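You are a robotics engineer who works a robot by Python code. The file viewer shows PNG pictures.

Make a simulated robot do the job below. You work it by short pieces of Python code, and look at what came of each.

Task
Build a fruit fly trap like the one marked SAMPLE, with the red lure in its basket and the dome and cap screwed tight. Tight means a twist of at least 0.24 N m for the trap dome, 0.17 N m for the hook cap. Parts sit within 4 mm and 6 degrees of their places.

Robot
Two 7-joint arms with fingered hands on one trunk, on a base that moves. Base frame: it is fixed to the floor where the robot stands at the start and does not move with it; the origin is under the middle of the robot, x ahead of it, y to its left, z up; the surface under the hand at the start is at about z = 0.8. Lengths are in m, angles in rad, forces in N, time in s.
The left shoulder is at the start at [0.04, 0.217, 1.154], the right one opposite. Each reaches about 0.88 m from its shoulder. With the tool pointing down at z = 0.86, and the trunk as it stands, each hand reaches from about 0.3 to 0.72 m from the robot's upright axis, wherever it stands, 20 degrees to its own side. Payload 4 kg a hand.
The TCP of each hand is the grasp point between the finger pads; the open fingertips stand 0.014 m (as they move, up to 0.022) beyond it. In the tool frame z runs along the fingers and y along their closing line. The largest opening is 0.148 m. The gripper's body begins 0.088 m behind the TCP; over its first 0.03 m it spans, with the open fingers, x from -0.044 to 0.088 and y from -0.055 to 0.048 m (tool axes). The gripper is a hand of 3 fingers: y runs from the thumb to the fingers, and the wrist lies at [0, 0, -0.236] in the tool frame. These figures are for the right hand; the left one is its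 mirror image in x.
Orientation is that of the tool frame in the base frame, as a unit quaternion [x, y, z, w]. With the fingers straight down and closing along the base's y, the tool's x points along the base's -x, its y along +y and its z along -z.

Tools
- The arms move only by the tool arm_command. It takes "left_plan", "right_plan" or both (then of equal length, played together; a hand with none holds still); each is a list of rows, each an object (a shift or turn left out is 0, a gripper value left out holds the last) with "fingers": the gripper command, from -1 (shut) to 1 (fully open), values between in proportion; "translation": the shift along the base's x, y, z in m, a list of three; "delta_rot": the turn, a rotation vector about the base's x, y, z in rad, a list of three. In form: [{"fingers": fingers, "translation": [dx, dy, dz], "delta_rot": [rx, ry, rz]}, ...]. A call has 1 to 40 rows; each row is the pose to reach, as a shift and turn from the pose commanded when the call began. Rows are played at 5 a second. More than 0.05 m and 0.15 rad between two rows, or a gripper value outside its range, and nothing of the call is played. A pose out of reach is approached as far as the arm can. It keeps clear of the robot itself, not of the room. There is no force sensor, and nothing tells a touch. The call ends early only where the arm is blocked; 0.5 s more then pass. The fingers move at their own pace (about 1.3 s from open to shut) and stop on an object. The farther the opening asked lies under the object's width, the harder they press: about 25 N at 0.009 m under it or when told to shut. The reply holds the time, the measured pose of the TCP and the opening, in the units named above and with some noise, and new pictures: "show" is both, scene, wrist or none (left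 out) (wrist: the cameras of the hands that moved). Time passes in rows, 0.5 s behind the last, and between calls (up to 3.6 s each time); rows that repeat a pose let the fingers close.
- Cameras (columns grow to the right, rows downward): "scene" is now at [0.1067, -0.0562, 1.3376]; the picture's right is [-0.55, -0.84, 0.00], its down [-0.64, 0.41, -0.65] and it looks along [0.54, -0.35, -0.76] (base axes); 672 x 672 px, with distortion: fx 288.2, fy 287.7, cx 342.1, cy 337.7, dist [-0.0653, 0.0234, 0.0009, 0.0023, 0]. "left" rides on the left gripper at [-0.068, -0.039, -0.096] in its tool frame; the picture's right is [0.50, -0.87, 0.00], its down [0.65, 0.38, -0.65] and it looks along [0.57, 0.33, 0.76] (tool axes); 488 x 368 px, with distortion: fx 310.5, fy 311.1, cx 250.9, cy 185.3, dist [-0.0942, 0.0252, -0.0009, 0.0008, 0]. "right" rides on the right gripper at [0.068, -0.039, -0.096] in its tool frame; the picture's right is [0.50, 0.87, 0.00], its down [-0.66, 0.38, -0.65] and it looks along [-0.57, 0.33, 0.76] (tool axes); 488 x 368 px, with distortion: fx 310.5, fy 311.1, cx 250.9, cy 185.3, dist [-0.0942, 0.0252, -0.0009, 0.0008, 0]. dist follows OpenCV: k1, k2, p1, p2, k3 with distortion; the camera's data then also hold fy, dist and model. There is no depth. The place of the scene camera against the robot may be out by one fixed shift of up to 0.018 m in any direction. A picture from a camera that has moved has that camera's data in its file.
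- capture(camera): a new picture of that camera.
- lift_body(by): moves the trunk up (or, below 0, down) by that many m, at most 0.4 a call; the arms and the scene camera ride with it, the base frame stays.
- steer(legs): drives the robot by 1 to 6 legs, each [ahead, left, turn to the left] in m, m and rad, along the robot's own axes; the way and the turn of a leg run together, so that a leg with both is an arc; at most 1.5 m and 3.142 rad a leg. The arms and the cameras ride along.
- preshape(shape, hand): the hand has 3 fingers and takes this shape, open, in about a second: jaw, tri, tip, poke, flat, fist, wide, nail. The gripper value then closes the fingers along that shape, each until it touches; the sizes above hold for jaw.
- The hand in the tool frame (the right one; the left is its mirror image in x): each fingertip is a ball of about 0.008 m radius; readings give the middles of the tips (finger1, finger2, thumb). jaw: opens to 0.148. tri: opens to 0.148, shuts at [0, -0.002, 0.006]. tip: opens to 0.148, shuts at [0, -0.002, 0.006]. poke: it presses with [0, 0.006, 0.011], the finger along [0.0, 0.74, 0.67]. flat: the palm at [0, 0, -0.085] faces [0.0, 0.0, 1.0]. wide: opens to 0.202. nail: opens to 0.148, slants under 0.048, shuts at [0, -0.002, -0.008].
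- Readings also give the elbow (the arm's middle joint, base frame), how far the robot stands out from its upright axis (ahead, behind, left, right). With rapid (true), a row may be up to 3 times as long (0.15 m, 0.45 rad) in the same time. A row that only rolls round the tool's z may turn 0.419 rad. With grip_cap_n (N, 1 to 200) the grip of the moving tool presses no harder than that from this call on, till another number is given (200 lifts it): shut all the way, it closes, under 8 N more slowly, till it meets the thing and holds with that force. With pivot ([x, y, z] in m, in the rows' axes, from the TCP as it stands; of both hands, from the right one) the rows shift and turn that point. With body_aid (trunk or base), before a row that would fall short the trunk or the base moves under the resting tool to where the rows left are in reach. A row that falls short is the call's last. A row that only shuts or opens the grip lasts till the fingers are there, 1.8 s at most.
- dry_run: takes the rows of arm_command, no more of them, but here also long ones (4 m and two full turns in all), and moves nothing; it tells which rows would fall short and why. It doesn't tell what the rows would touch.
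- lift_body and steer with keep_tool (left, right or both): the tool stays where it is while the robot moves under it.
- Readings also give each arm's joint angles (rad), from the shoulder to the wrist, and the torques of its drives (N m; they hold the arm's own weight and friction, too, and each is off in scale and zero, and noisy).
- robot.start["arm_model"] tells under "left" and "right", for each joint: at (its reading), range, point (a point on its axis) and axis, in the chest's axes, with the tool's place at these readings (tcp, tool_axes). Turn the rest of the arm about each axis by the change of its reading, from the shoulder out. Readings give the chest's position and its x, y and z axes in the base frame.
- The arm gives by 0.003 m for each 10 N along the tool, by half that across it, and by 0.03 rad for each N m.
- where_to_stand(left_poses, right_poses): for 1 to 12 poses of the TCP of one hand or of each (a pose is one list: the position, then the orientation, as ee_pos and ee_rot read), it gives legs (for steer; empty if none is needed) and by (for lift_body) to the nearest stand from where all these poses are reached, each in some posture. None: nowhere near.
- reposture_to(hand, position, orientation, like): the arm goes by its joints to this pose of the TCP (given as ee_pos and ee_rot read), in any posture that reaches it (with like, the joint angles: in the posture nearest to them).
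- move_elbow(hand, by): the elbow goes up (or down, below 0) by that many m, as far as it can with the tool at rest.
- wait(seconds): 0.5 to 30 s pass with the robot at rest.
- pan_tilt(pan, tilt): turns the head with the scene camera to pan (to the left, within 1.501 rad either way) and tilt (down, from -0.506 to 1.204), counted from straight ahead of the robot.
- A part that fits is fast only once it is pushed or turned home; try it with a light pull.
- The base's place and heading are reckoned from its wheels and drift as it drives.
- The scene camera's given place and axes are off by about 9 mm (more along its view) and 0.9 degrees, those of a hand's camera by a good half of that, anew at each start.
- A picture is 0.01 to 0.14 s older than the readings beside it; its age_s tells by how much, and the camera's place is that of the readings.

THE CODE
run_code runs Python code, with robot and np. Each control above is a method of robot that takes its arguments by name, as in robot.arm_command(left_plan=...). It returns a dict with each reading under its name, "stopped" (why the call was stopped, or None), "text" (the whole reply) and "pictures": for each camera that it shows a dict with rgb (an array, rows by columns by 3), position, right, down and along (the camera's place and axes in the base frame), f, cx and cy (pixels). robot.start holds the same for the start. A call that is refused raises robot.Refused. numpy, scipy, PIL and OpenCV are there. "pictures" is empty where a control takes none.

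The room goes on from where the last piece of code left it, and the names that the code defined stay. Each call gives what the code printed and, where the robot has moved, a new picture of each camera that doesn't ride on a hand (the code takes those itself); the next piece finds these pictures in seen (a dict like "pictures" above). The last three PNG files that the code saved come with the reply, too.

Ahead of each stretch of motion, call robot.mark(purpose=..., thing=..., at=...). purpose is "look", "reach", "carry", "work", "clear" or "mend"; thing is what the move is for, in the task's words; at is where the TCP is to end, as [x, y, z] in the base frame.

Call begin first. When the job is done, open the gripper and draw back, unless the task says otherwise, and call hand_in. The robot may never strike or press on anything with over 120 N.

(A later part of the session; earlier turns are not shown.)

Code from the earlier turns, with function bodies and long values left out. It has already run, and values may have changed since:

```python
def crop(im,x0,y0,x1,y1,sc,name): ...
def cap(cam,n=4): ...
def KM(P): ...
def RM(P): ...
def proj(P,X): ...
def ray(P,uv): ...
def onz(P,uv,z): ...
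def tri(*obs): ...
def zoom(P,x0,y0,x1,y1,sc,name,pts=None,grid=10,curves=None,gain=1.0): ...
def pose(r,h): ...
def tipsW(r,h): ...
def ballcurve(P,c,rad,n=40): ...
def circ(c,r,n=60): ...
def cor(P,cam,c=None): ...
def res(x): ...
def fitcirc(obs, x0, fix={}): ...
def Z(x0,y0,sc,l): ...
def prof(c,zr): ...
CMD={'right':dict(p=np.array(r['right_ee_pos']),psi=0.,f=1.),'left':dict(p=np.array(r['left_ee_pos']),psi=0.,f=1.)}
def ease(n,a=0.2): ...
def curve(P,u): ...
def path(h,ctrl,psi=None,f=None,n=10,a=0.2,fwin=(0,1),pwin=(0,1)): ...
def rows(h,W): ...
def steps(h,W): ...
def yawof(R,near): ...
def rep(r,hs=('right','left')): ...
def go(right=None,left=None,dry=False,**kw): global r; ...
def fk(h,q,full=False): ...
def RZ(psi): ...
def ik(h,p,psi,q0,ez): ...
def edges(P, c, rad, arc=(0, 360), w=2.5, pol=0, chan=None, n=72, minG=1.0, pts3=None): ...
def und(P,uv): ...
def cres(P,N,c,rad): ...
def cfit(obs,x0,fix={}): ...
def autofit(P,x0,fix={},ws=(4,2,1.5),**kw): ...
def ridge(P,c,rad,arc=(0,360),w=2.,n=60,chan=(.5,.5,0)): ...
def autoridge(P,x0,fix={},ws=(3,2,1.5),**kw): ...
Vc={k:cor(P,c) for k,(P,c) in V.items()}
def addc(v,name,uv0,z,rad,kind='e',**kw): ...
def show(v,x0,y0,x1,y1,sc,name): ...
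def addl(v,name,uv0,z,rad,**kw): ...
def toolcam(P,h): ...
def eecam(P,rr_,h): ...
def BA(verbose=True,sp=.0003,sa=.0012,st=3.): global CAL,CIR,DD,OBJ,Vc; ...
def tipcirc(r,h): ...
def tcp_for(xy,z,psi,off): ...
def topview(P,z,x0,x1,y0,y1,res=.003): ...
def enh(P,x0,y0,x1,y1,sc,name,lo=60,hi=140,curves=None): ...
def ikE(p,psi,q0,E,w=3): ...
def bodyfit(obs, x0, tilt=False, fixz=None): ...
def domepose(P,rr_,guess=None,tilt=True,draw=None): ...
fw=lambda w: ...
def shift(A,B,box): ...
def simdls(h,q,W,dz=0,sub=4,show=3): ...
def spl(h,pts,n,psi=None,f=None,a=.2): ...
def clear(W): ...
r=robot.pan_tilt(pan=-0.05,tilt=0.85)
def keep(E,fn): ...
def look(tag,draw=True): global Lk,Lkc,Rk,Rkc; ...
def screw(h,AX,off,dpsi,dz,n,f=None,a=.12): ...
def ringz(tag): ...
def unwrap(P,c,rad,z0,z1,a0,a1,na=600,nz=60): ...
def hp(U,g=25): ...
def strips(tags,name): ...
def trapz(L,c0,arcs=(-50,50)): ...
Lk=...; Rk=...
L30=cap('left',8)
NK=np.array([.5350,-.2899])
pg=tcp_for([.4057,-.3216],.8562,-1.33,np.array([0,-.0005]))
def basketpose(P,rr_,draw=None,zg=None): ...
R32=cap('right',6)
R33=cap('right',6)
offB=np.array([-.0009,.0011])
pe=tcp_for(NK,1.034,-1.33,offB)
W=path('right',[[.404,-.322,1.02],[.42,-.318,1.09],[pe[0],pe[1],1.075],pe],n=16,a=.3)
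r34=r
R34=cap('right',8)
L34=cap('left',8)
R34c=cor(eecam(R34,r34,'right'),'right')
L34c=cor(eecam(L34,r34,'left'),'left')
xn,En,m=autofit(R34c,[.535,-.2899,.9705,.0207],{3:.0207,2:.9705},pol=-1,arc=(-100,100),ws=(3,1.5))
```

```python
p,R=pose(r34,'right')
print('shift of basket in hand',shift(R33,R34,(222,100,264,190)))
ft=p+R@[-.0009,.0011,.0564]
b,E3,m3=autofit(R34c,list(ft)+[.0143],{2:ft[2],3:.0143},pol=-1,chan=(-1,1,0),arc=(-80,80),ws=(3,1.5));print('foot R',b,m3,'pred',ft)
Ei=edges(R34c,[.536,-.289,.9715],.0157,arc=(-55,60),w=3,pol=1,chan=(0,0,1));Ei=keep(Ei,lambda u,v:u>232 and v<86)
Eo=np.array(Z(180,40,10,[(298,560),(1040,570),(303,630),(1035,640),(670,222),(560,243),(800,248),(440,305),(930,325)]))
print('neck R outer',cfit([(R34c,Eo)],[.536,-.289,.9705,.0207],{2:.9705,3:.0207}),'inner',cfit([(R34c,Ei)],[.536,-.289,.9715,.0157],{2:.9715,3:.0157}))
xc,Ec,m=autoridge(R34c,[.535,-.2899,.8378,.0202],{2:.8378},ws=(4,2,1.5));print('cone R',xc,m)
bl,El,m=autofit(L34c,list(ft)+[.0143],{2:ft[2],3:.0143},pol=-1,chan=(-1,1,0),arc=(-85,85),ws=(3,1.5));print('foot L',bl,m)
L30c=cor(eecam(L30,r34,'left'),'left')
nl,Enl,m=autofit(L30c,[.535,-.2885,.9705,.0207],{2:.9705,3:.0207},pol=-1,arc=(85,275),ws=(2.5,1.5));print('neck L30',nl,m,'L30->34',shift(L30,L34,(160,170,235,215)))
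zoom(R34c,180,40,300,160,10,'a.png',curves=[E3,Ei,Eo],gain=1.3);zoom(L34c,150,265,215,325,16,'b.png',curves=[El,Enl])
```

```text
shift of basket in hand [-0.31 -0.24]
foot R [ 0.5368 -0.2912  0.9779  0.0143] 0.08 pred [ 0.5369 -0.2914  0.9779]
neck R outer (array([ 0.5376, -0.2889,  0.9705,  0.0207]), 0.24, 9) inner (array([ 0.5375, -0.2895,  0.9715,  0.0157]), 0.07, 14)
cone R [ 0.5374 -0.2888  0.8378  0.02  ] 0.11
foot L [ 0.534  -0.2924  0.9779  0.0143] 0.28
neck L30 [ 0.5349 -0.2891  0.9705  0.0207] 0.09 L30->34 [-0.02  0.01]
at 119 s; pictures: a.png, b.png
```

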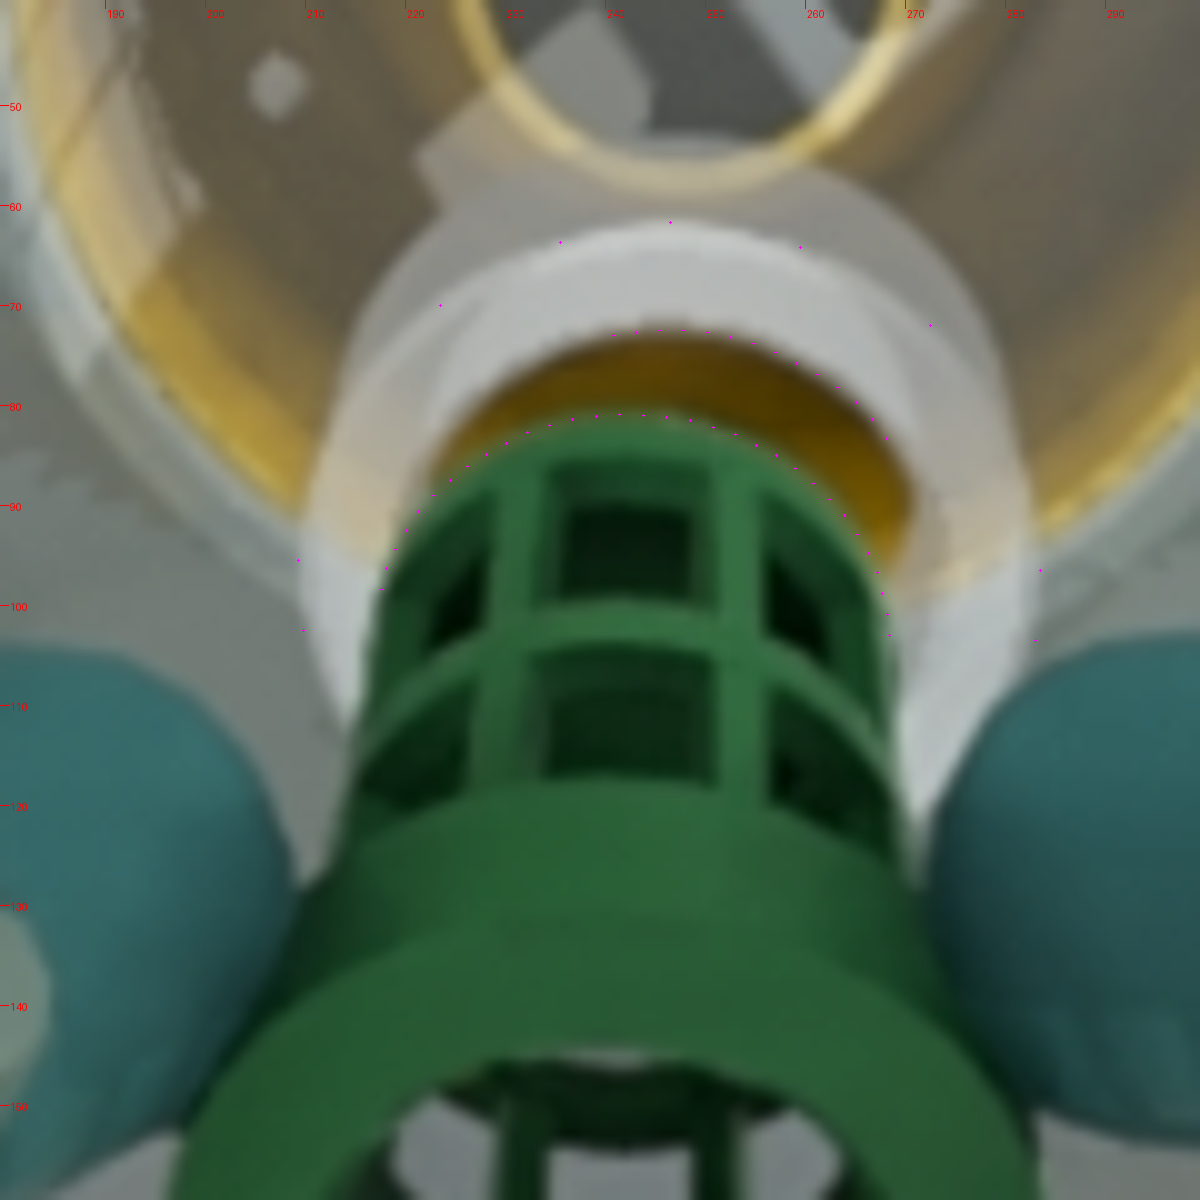

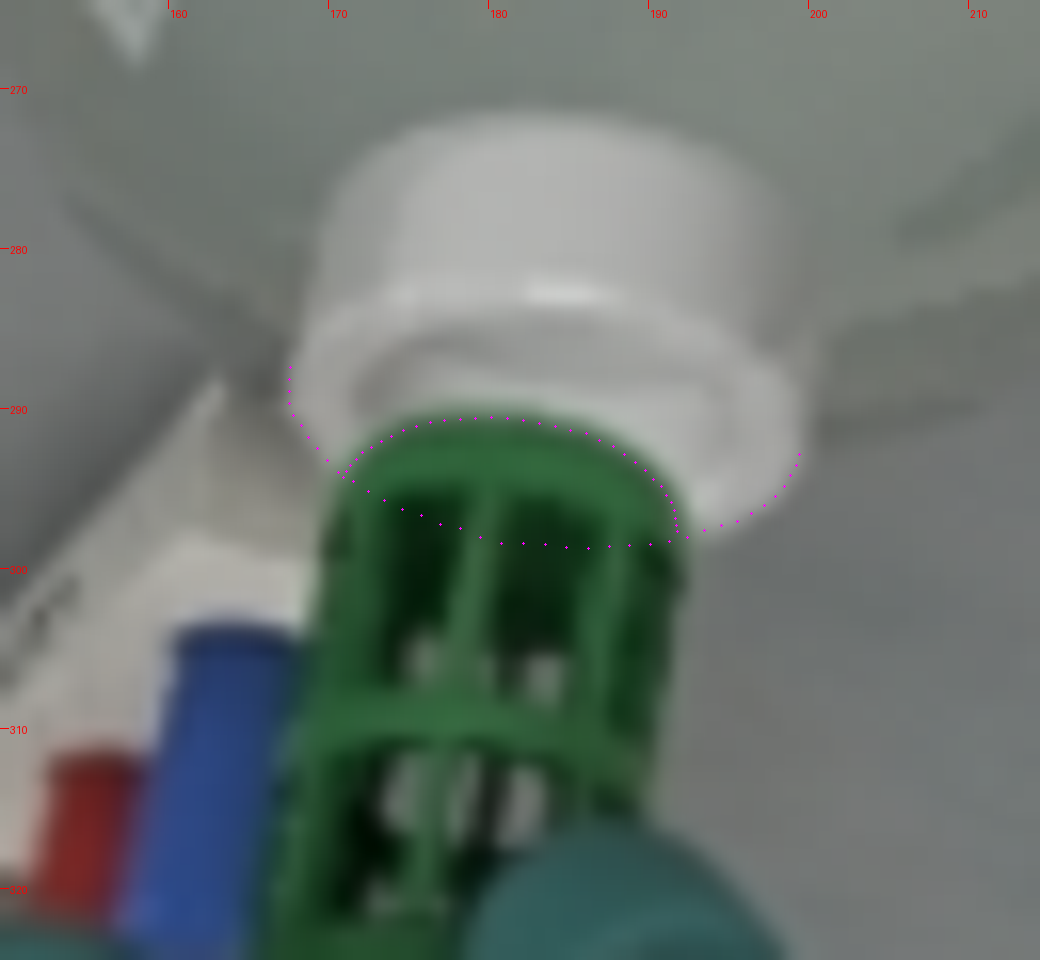

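```python
c=CMD['right'];p0=c['p'].copy();d=np.array([.0008,.0022,0])
go([(p0+d*.8+[0,0,-.002],-1.33,c['f']),(p0+d+[0,0,-.005],-1.33,c['f']),(p0+d+[0,0,-.005],-1.33,c['f'])]);r35=r
def rel_basket(draw=True):
    global Rk,Lk
    Rk=cap('right',6);Lk=cap('left',6);Rc_=cor(eecam(Rk,r,'right'),'right');Lc_=cor(eecam(Lk,r34,'left'),'left');p,R=pose(r,'right')
    ft=p+R@[-.0009,.0011,.0564]
    b,E3,m3=autofit(Rc_,list(ft)+[.0143],{2:ft[2],3:.0143},pol=-1,chan=(-1,1,0),arc=(-80,80),ws=(3,1.5))
    xc,Ec,m=autoridge(Rc_,[ft[0],ft[1],.8378,.0202],{2:.8378},ws=(4,2,1.5))
    bl,El,m=autofit(Lc_,[.535,-.289,ft[2],.0143],{2:ft[2],3:.0143},pol=-1,chan=(-1,1,0),arc=(-85,85),ws=(3,1.5))
    print('foot z',ft[2],'R cone-foot mm',(xc[:2]-b[:2])*1e3,'L neck-foot',(nl[:2]-bl[:2])*1e3,'in hand',shift(R33,Rk,(222,100,264,190)))
    zoom(Rc_,180,40,300,160,10,'a.png',gain=1.3);zoom(Lc_,150,265,215,325,16,'b.png')
rel_basket()
```

```text
t 119.5 stopped None base [0.0259, -0.2901, 0.001] chest [0.03, -0.2864, 1.3166]
right p [ 0.5336 -0.2869  1.0289] err mm [-0.9  0.2 -0.1] psi -1.327 err 0.003 z [ 0.0016 -0.0012 -1.    ] w 0.032
   q [1.618, 0.185, -1.808, 1.508, 2.105, -1.606, 1.545] tau [18.55, 1.53, 5.93, 0.57, -0.09, 0.23, -0.12] elbow [0.4308, -0.5439, 1.33]
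   tips [[0.0204, 0.0122, 0.006], [-0.0214, 0.0118, 0.0064], [-0.0002, -0.0228, 0.0064]]
foot z 0.9725028852430174 R cone-foot mm [0.6151 0.0117] L neck-foot [0.9756 0.3512] in hand [-0.31 -0.28]
at 119 s; pictures: scene, a.png, b.png
```

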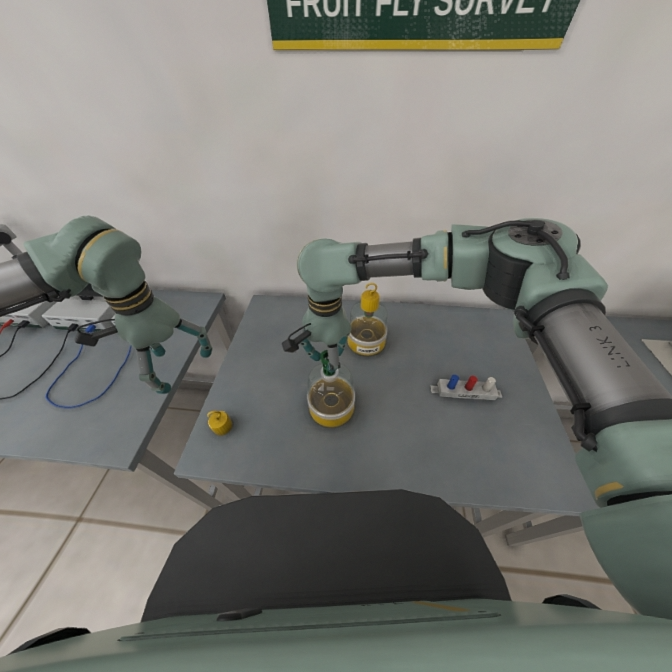

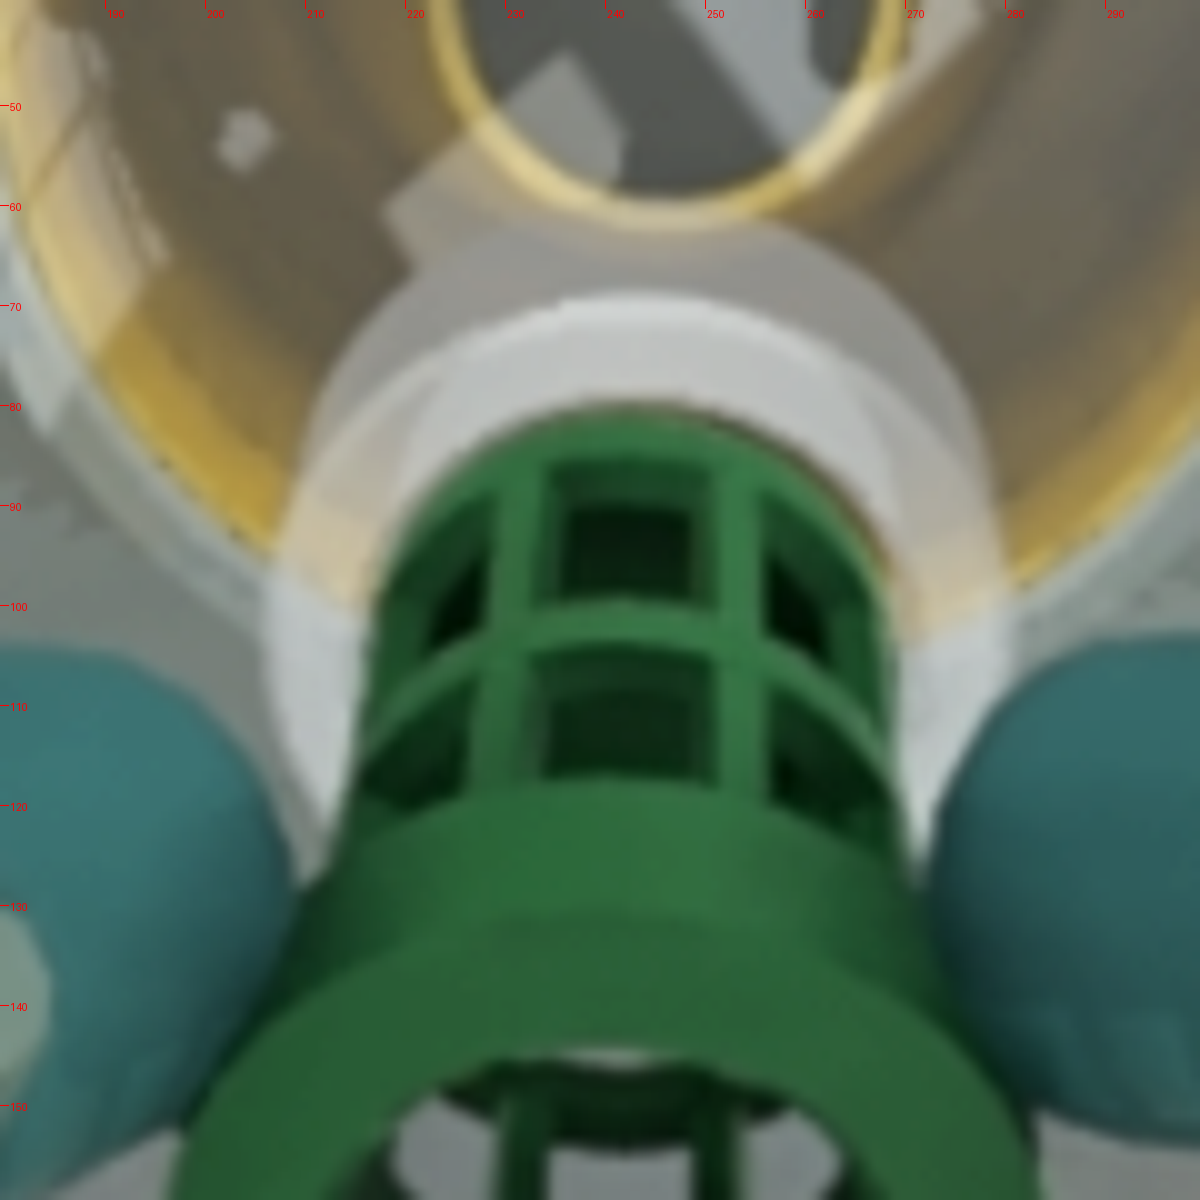

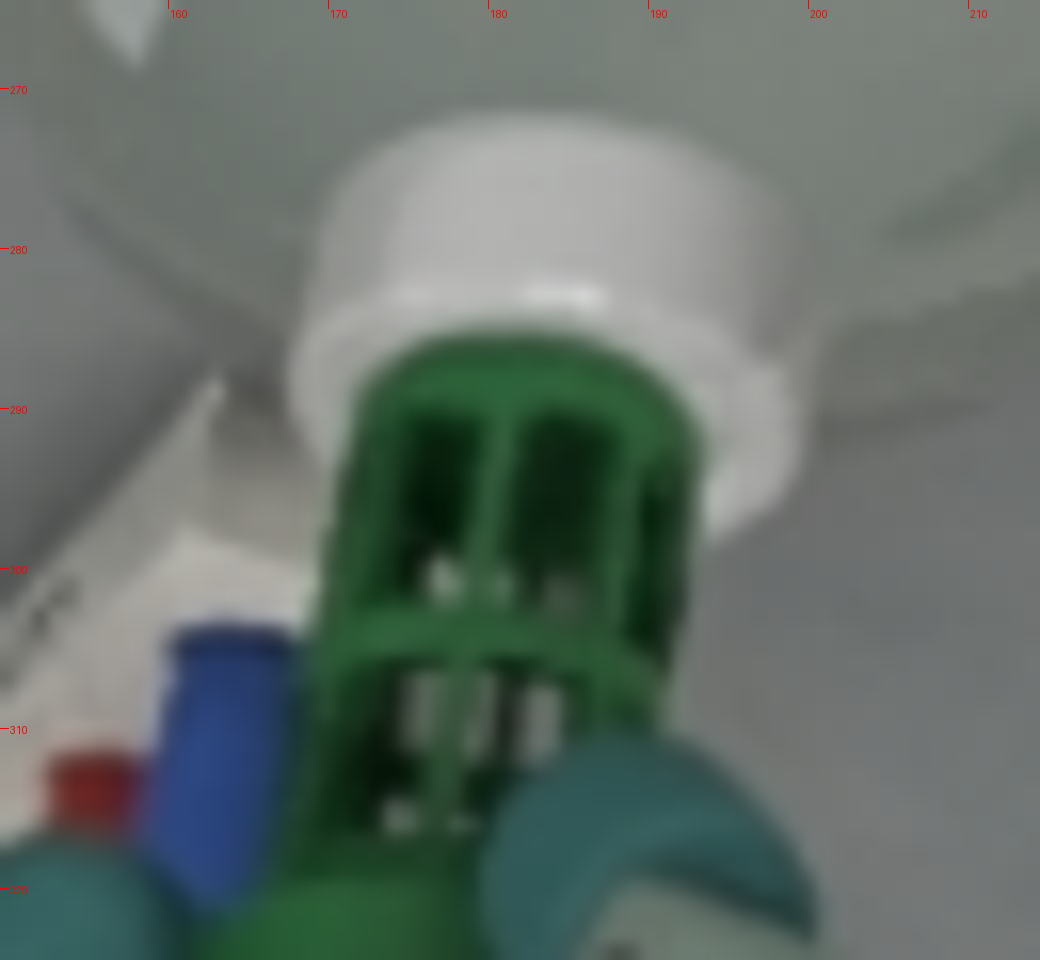

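```python
c=CMD['right'];p0=c['p'].copy();d=np.array([.0009,.0002,0])
go([(p0+d,-1.33,c['f']),(p0+d+[0,0,-.002],-1.33,c['f']),(p0+d+[0,0,-.005],-1.33,c['f']),(p0+d+[0,0,-.008],-1.33,c['f'])]);r36=r
Rk=cap('right',4);Lk=cap('left',4);print(shift(R33,Rk,(222,115,264,190)))
zoom(Rk,180,50,300,170,8,'a.png',gain=1.3);zoom(Lk,150,265,215,335,12,'b.png')
```

```text
t 120.6 stopped None base [0.0259, -0.2901, 0.001] chest [0.0299, -0.2866, 1.3166]
right p [ 0.5352 -0.2864  1.021 ] err mm [-0.2  0.5 -0. ] psi -1.327 err 0.003 z [ 0.0016 -0.0012 -1.    ] w 0.0321
   q [1.604, 0.178, -1.81, 1.492, 2.093, -1.599, 1.536] tau [18.45, 0.34, 6.14, 0.24, -0.11, 0.33, -0.19] elbow [0.429, -0.5392, 1.3222]
   tips [[0.021, 0.0112, 0.0059], [-0.0211, 0.0109, 0.0063], [-0.0004, -0.0238, 0.0066]]
[-0.75 -0.12]
at 121 s; pictures: scene, a.png, b.png
```

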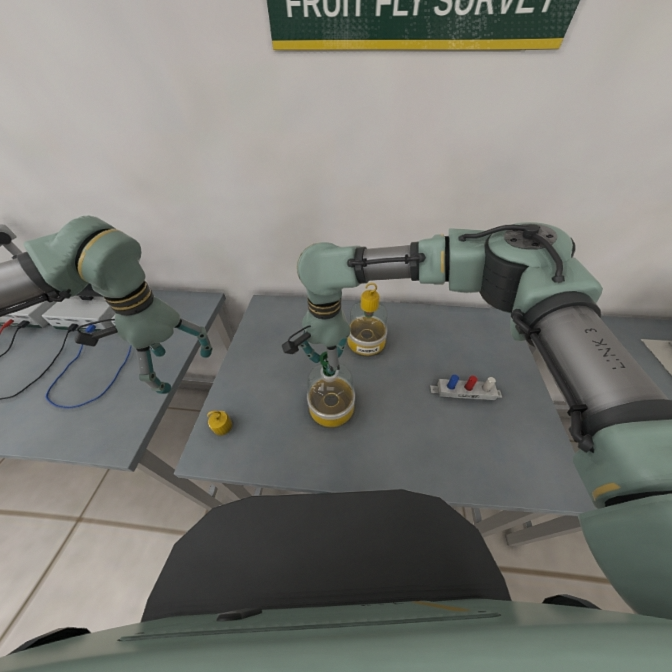

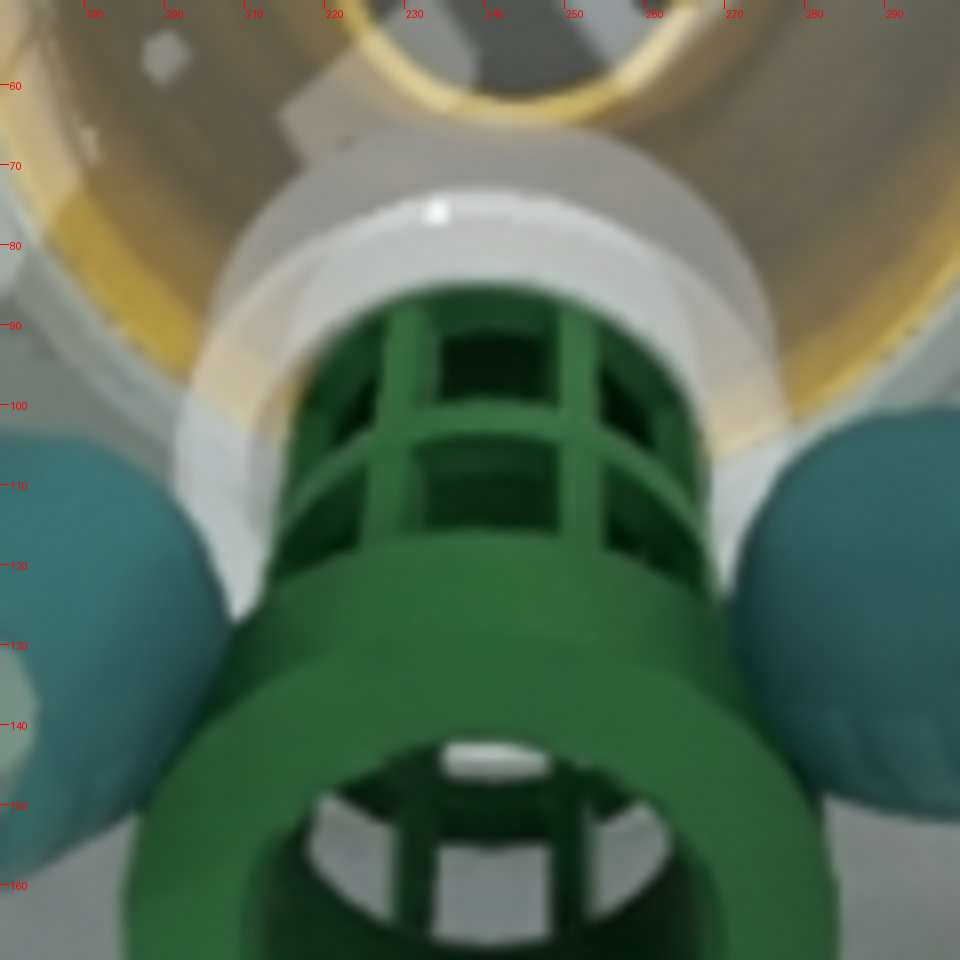

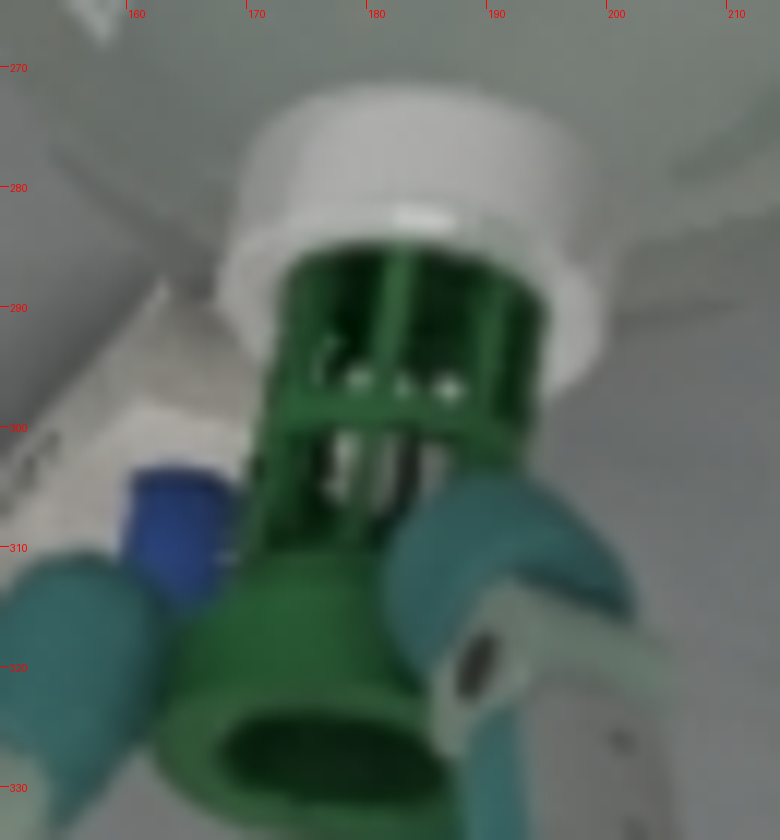

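```python
c=CMD['right'];p0=c['p'].copy();pe=np.array([p0[0]-.0005,p0[1]-.0005,.9848])
W=path('right',[pe+[0,0,.025],pe],n=7,a=.35)
go(W);r37=r
Rk=cap('right',4);print(shift(R33,Rk,(222,135,264,190)));zoom(Rk,150,70,330,220,6,'c.png',gain=1.3)
if abs(r['right_ee_pos'][2]-pe[2])<.003:
    robot.mark(purpose='clear',thing='basket',at=[float(pe[0]),float(pe[1]),1.02])
    W=[(pe,-1.33,fw(.044)),(pe,-1.33,fw(.052)),(pe+[0,0,.004],-1.33,fw(.052)),(pe+[0,0,.014],-1.33,fw(.052)),(pe+[0,0,.026],-1.33,fw(.052)),(pe+[0,0,.034],-1.33,fw(.052))]
    go(W);r38=r
    R38=cap('right',8);L38=cap('left',8);R38c=cor(eecam(R38,r38,'right'),'right')
    zoom(R38,160,50,320,190,7,'a.png',gain=1.3);zoom(L38,140,230,225,335,10,'b.png')
```

```text
t 122.2 stopped None base [0.0259, -0.2901, 0.001] chest [0.0298, -0.2865, 1.3166]
right p [ 0.5363 -0.2868  0.9867] err mm [1.4 0.6 1.9] psi -1.327 err 0.003 z [ 0.0032 -0.0025 -1.    ] w 0.0321
   q [1.534, 0.173, -1.826, 1.468, 2.012, -1.555, 1.515] tau [17.88, 0.36, 5.49, 0.62, 0.01, 0.23, -0.15] elbow [0.4286, -0.5377, 1.2979]
   tips [[0.021, 0.0112, 0.0059], [-0.0211, 0.0109, 0.0063], [-0.0004, -0.0238, 0.0066]]
[-0.33 -0.05]
t 125.1 stopped None base [0.0259, -0.2901, 0.001] chest [0.0299, -0.2864, 1.3166]
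right p [ 0.5352 -0.2869  1.0178] err mm [ 0.3  0.5 -1. ] psi -1.327 err 0.003 z [ 0.  0. -1.] w 0.0497
   q [1.599, 0.182, -1.815, 1.499, 2.082, -1.59, 1.536] tau [19.31, 1.5, 6.05, 0.8, 0.12, 0.03, -0.1] elbow [0.4268, -0.5437, 1.3231]
   tips [[0.0282, 0.0173, 0.0062], [-0.0291, 0.0174, 0.0054], [0.0004, -0.0331, 0.0054]]
at 125 s; pictures: scene, c.png, a.png, b.png
```

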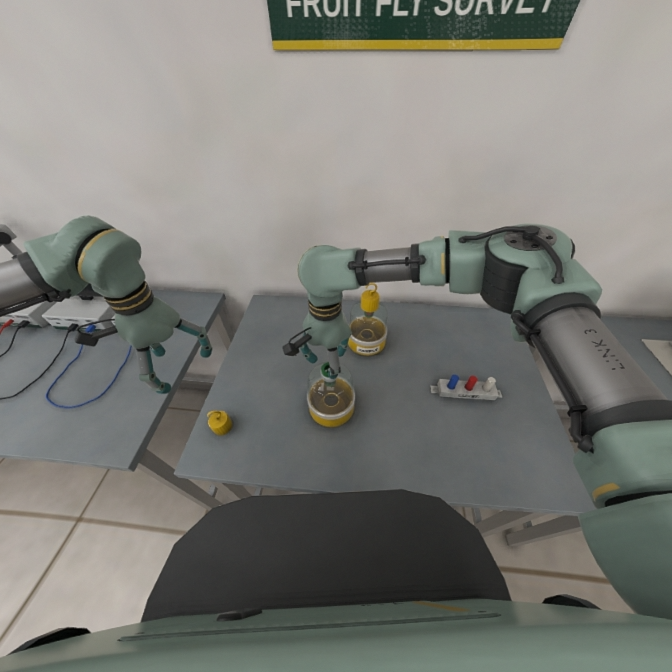

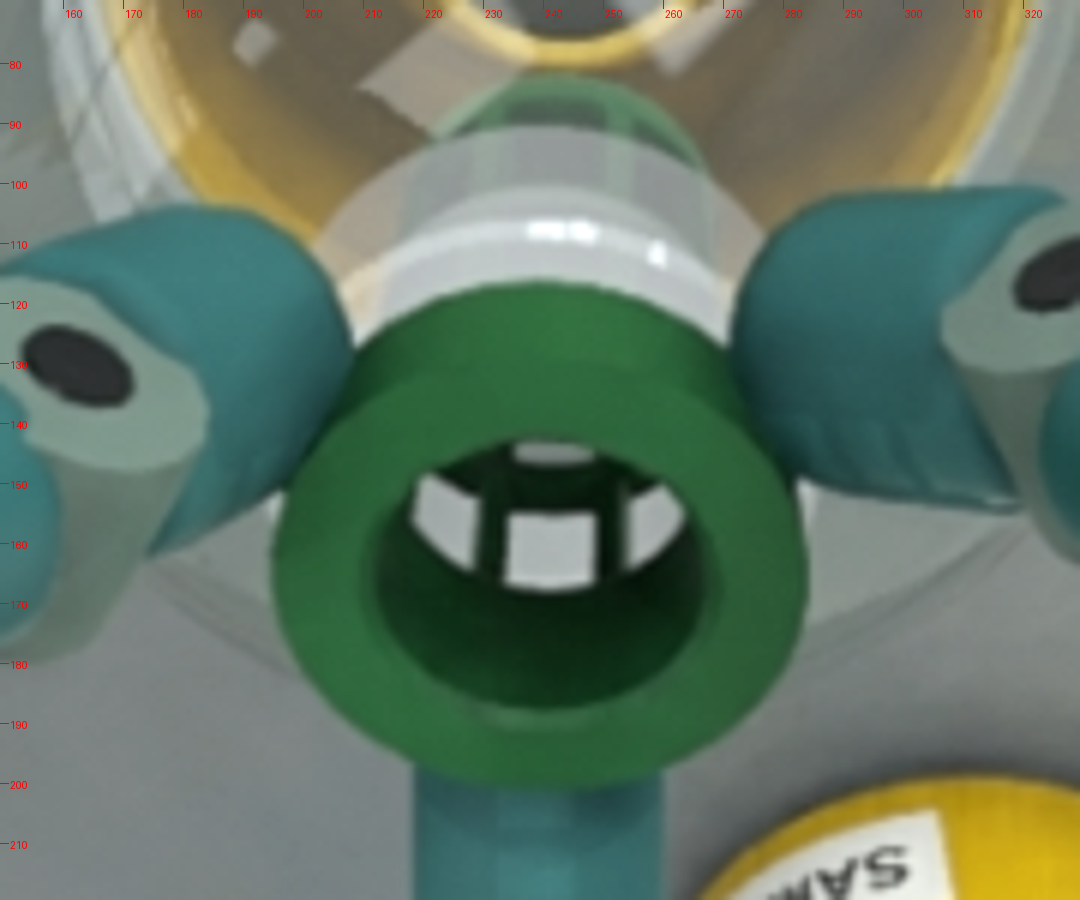

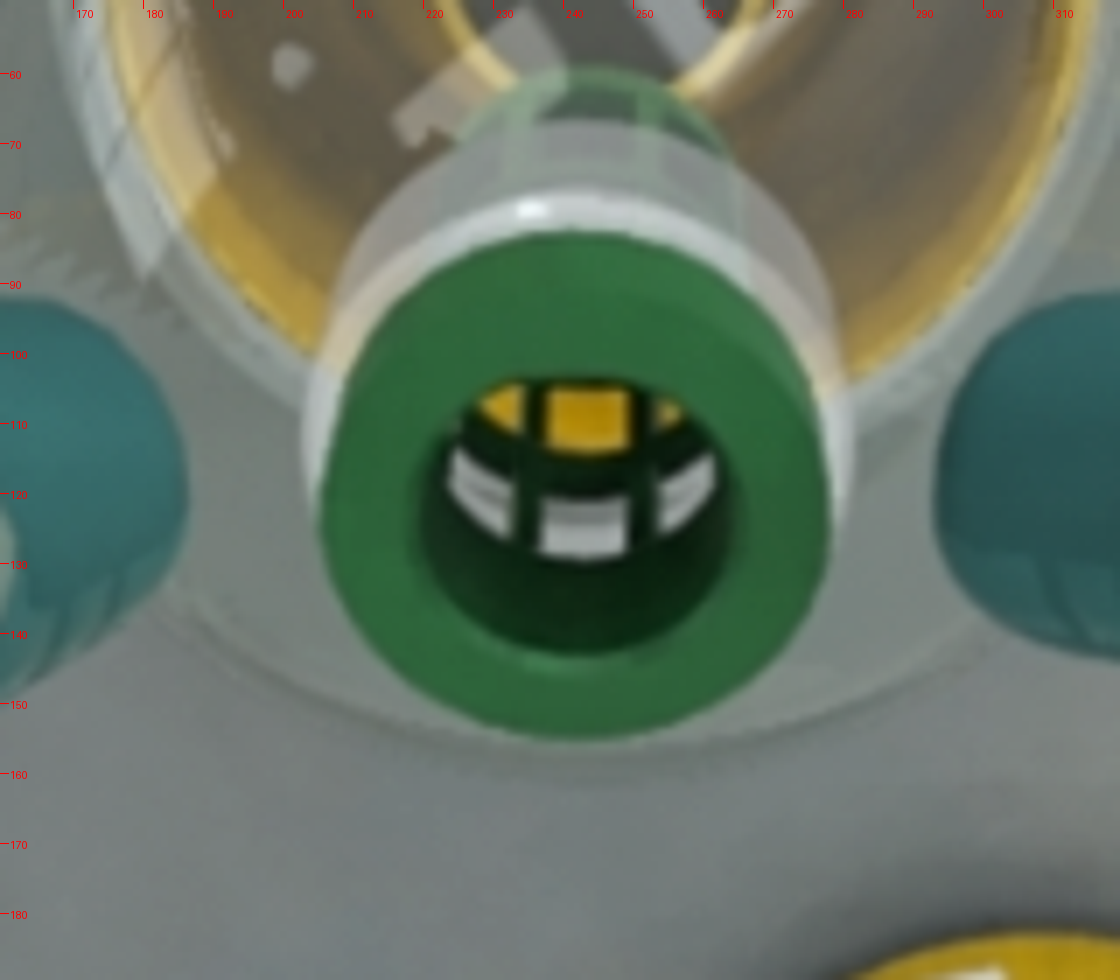

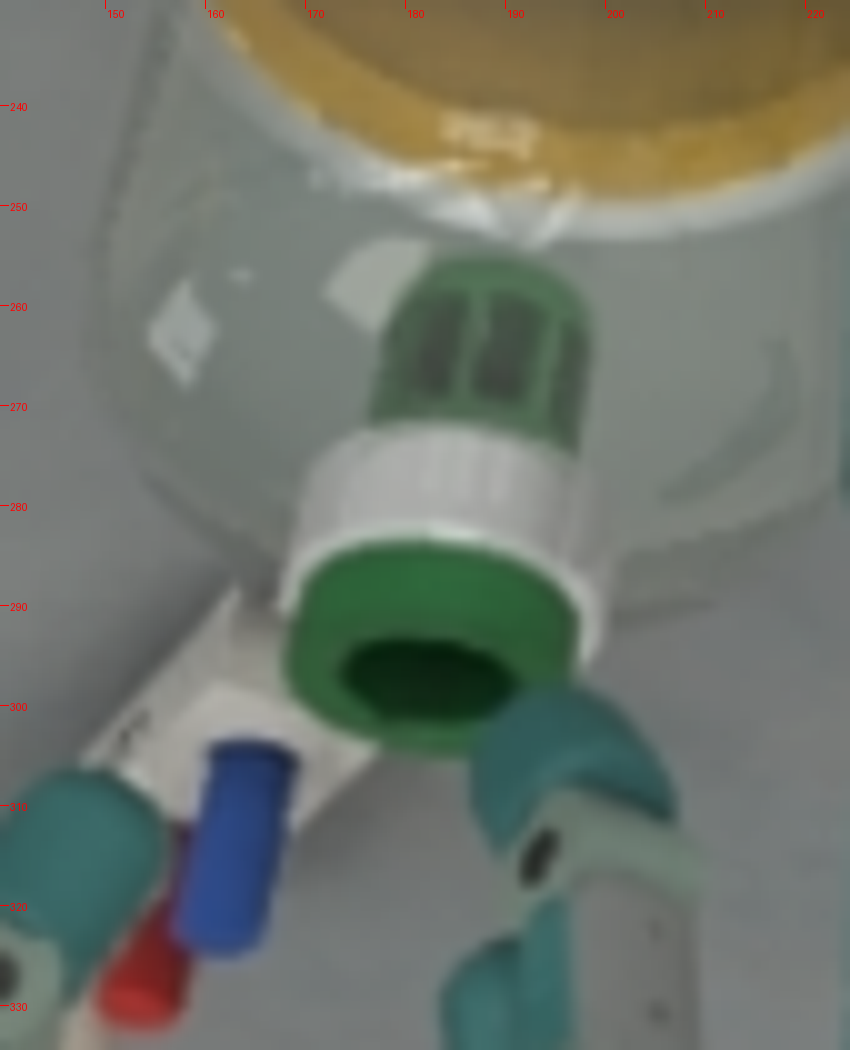

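```python
a,E1,m=autofit(R38c,[.536,-.288,.9815,.0183],{3:.0183},pol=-1,chan=(-1,1,0),arc=(90,270),ws=(4,2.5,1.5));print('flange top R',a,m)
print('flange bottom R',autofit(R38c,[a[0],a[1],a[2]-.010,.0183],{0:a[0],1:a[1],3:.0183},pol=-1,chan=(-1,1,0),arc=(-45,45),ws=(3,1.5))[0])
print('neck R',autofit(R38c,[a[0],a[1],a[2]-.011,.0207],{0:a[0],1:a[1],3:.0207},pol=-1,arc=(-25,40),ws=(2,1.5))[0])
L38c=cor(eecam(L38,r34,'left'),'left')
print('flange bottom L',autofit(L38c,[nl[0],nl[1],.9715,.0183],{0:nl[0],1:nl[1],3:.0183},pol=-1,chan=(-1,1,0),arc=(-50,50),ws=(3,1.5))[0])
print('foot L',autofit(L38c,[nl[0],nl[1],.924,.0143],{0:nl[0],1:nl[1],3:.0143},pol=-1,chan=(-1,1,0),arc=(-50,50),ws=(3,1.5))[0])
print('sample foot L',autofit(Vc['L3'],[.7693,-.4099,.924,.0143],{0:.7693,1:-.4099,3:.0143},pol=-1,chan=(-1,1,0),arc=(-50,50),ws=(3,1.5))[0])
robot.mark(purpose='reach',thing='red lure',at=[.564,-.680,.864])
W=path('right',[[.537,-.33,1.04],[.564,-.68,1.0],[.564,-.68,.95],[.564,-.68,.895]],psi=-.66,f=fw(.044),n=19,a=.25)
for w in W[:8]:print(w[0],np.linalg.norm(w[0][:2]-NK).round(3))
print(steps('right',W))
go(W+[W[-1]]);r39=r
R39=cap('right',8);R39c=cor(eecam(R39,r39,'right'),'right');RD_=(1,-.5,-.5)
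xl,El,m=autofit(R39c,[.5639,-.6798,.866,.0098],{2:.866},pol=-1,chan=RD_,arc=(90,270),ws=(6,3,1.5));print(xl,m)
zoom(R39c,100,0,380,220,5,'a.png',curves=[El],gain=1.2)
```

```text
flange top R [ 0.5366 -0.2878  0.9817  0.0183] 0.09
flange bottom R [ 0.5366 -0.2878  0.9724  0.0183]
neck R [ 0.5366 -0.2878  0.9716  0.0207]
flange bottom L [ 0.5349 -0.2891  0.9719  0.0183]
foot L [ 0.5349 -0.2891  0.9248  0.0143]
sample foot L [ 0.7693 -0.4099  0.9251  0.0143]
[ 0.535  -0.2887  1.0194] 0.001
[ 0.5353 -0.294   1.021 ] 0.004
[ 0.5361 -0.3061  1.0229] 0.016
[ 0.5377 -0.3291  1.024 ] 0.039
[ 0.5403 -0.3663  1.0232] 0.077
[ 0.5436 -0.4112  1.0198] 0.122
[ 0.5472 -0.4584  1.0141] 0.169
[ 0.5506 -0.5048  1.0065] 0.216
(np.float64(0.04766350195791571), np.float64(0.046974169741697436))
t 129.8 stopped None base [0.0259, -0.2901, 0.001] chest [0.0299, -0.2874, 1.3202]
right p [ 0.5645 -0.681   0.8952] err mm [ 0.5 -1.   0.2] psi -0.666 err -0.006 z [-0.0012  0.0025 -1.    ] w 0.0447
   q [1.211, 0.857, -1.573, 1.255, 1.852, -1.466, -0.063] tau [16.51, 4.26, 5.28, 1.81, 0.04, 0.02, -0.11] elbow [0.3083, -0.7617, 1.2285]
   tips [[0.0267, 0.0154, 0.0054], [-0.027, 0.0164, 0.0067], [-0.0009, -0.0306, 0.006]]
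[ 0.5659 -0.6792  0.866   0.0103] 0.1
at 130 s; pictures: scene, a.png
```

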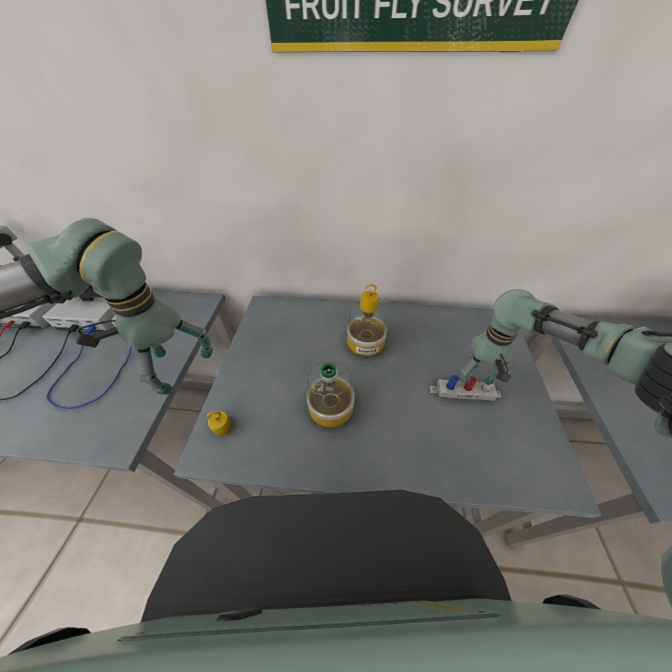

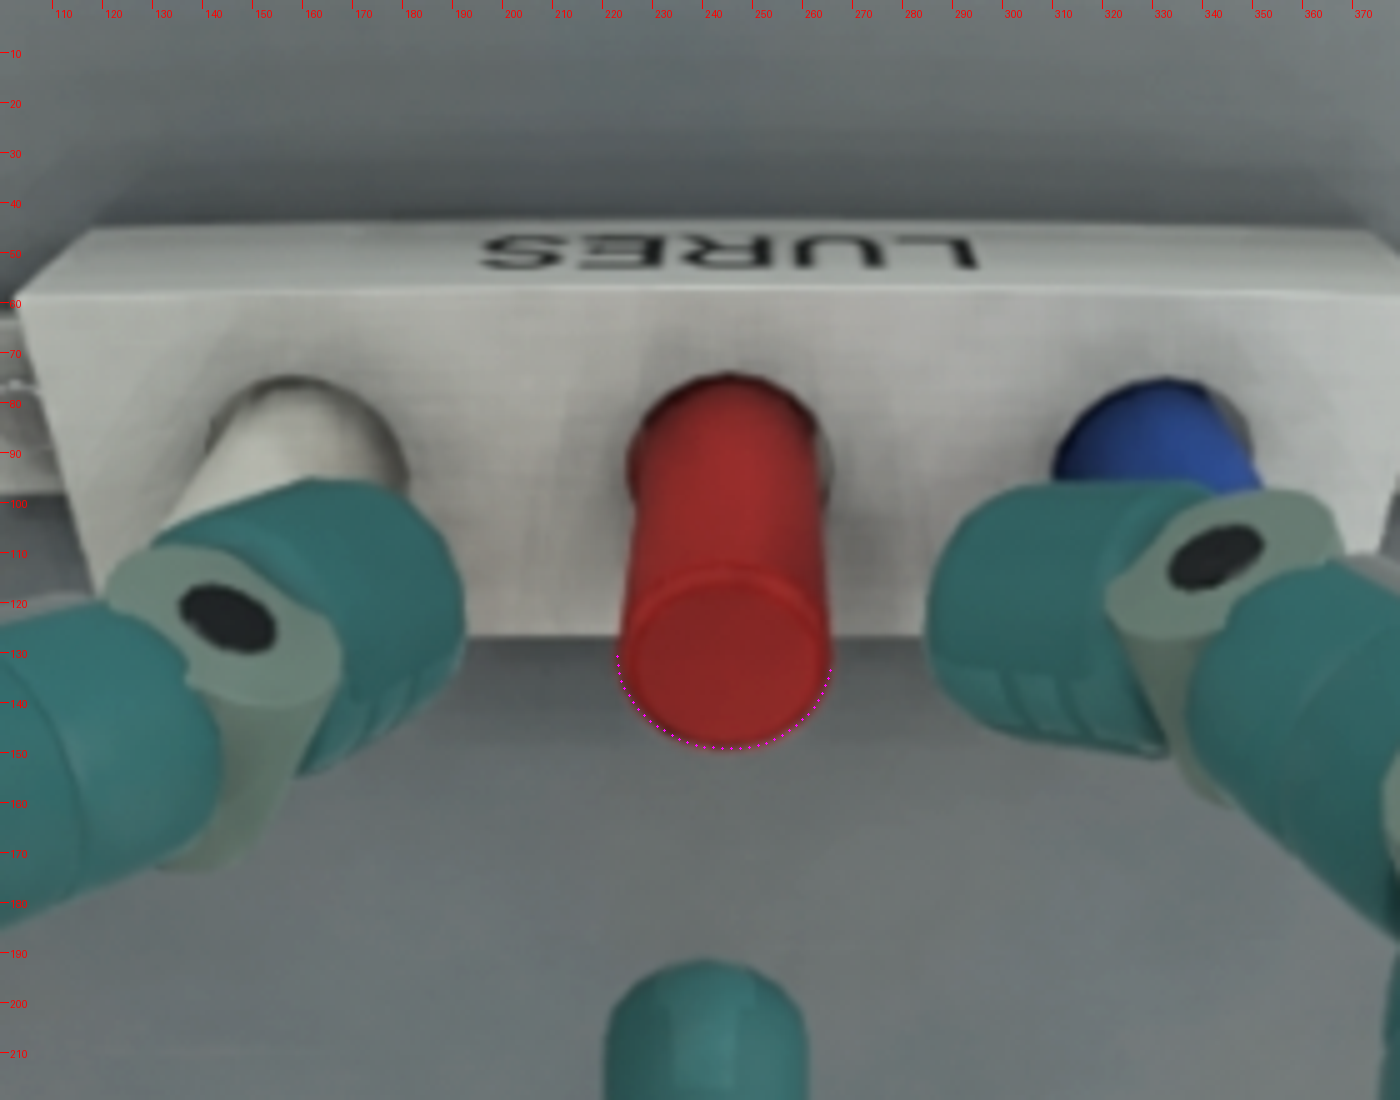

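```python
pg=np.array([.5648,-.6788,.8635]);ps=-.66
W=path('right',[pg+[0,0,.012],pg],f=fw(.036),n=6,a=.4)
go(W+[(pg,ps,fw(.036)),(pg,ps,fw(.011)),(pg,ps,fw(.011)),(pg,ps,fw(.011))],grip_cap_n=6);r40=r
print(tipcirc(r,'right'))
R40=cap('right',6);R40c=cor(eecam(R40,r40,'right'),'right');p,R=pose(r,'right')
xl,El,m=autofit(R40c,[p[0],p[1],.867,.010],{3:.010,2:.867},pol=-1,chan=RD_,arc=(90,270),ws=(6,3,1.5));print(xl,m,R.T@(xl[:3]-p))
zoom(R40c,130,50,350,230,6,'a.png',curves=[El],gain=1.2)
```

```text
t 132.5 stopped None base [0.0259, -0.2901, 0.001] chest [0.03, -0.2873, 1.3202]
right p [ 0.5643 -0.679   0.8643] err mm [-0.5 -0.2  0.8] psi -0.666 err -0.006 z [-0.0012  0.0025 -1.    ] w 0.0177
   q [1.154, 0.815, -1.562, 1.178, 1.813, -1.405, -0.113] tau [16.16, 5.56, 5.1, 1.31, 0.01, 0.08, -0.15] elbow [0.3144, -0.75, 1.2121]
   tips [[0.0135, 0.0079, 0.0067], [-0.0151, 0.008, 0.005], [-0.0002, -0.0161, 0.0071]]
(array([-0.0008,  0.0002]), np.float64(0.01628032638870912), array([0.0067, 0.005 , 0.0071]))
[ 0.5673 -0.6786  0.867   0.01  ] 0.17 [-0.0021  0.0022 -0.0027]
at 133 s; pictures: scene, a.png
```

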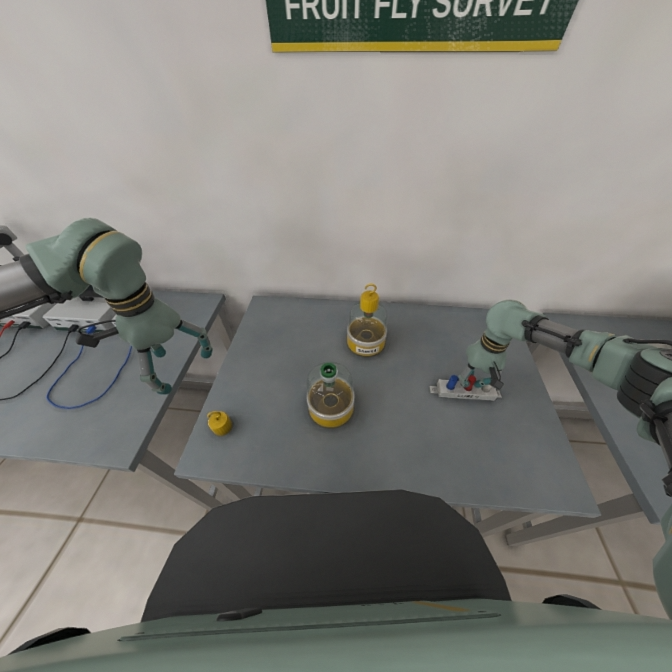

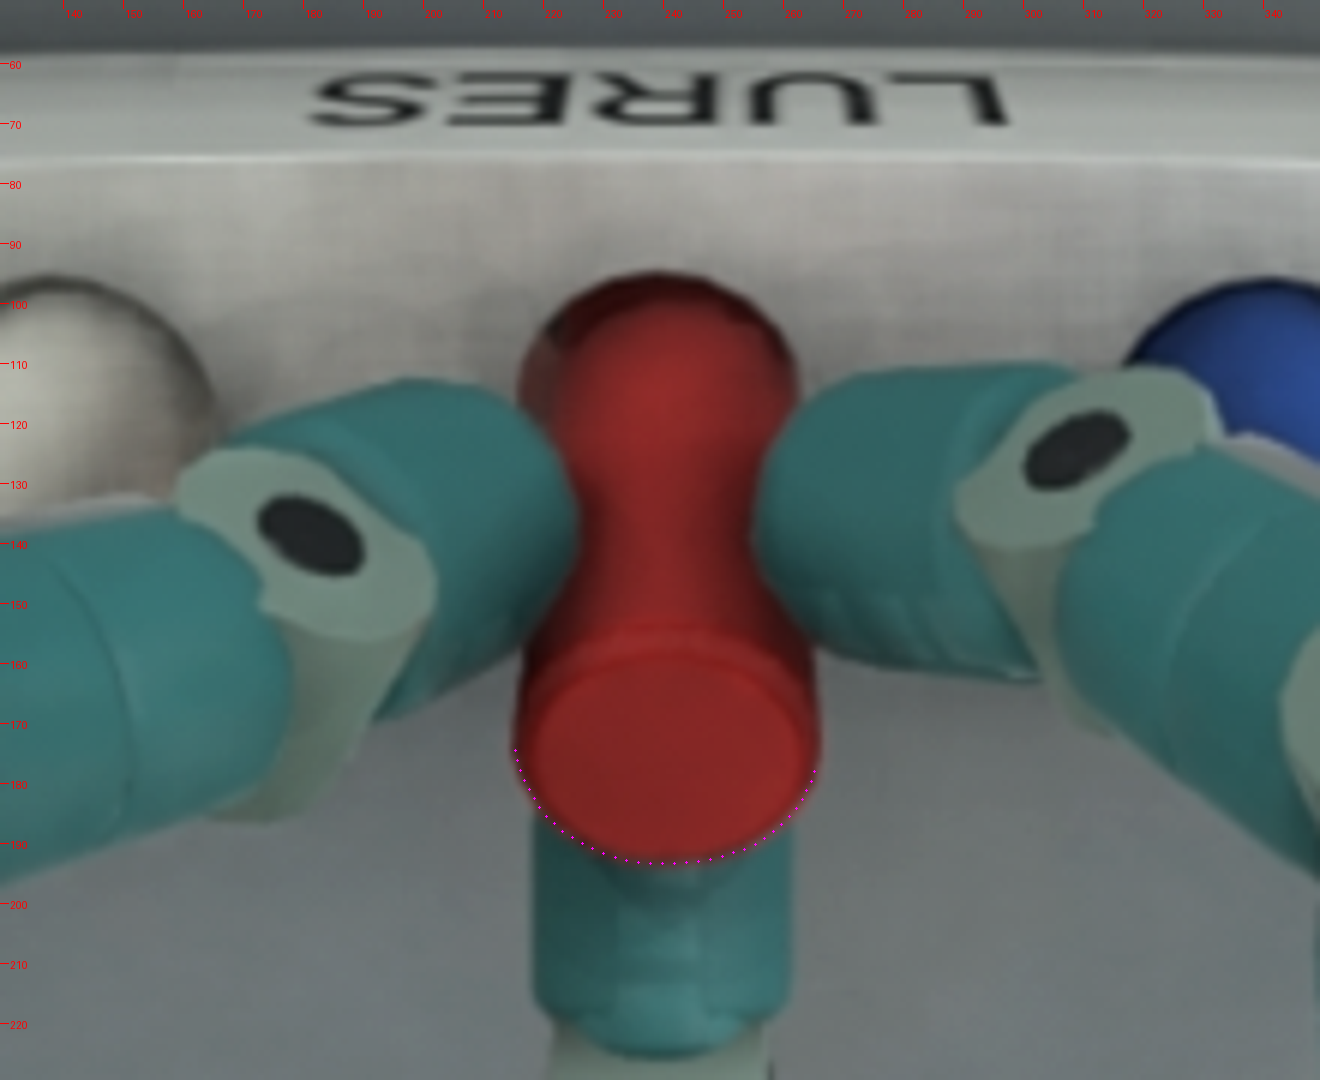

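```python
robot.mark(purpose='carry',thing='red lure',at=[.536,-.288,1.0])
W=path('right',[CMD['right']['p']+[0,0,.036]],n=6,a=.4)
go(W);r41=r;print(tipcirc(r,'right'))
R41=cap('right',6);L41=cap('left',8);print(shift(R40,R41,(212,150,268,198)))
R41c=cor(eecam(R41,r41,'right'),'right');L41c=cor(eecam(L41,r41,'left'),'left');S41=cap('scene',8)
zoom(R41c,130,30,350,230,5,'a.png',gain=1.2);zoom(S41,430,350,520,410,12,'b.png')
```

```text
t 134.1 stopped None base [0.0259, -0.2901, 0.001] chest [0.03, -0.2874, 1.3202]
right p [ 0.5638 -0.6783  0.9001] err mm [-1.   0.5  0.6] psi -0.657 err 0.003 z [-0.0038  0.0013 -1.    ] w 0.0177
   q [1.215, 0.857, -1.56, 1.265, 1.854, -1.485, -0.054] tau [16.42, 4.49, 5.46, 1.45, 0.07, -0.01, -0.13] elbow [0.3108, -0.7599, 1.2315]
   tips [[0.0135, 0.0079, 0.0067], [-0.0151, 0.008, 0.005], [-0.0002, -0.0161, 0.0071]]
(array([-0.0008,  0.0002]), np.float64(0.01628032638870912), array([0.0067, 0.005 , 0.0071]))
[ 0.09 -0.32]
at 134 s; pictures: scene, a.png, b.png
```

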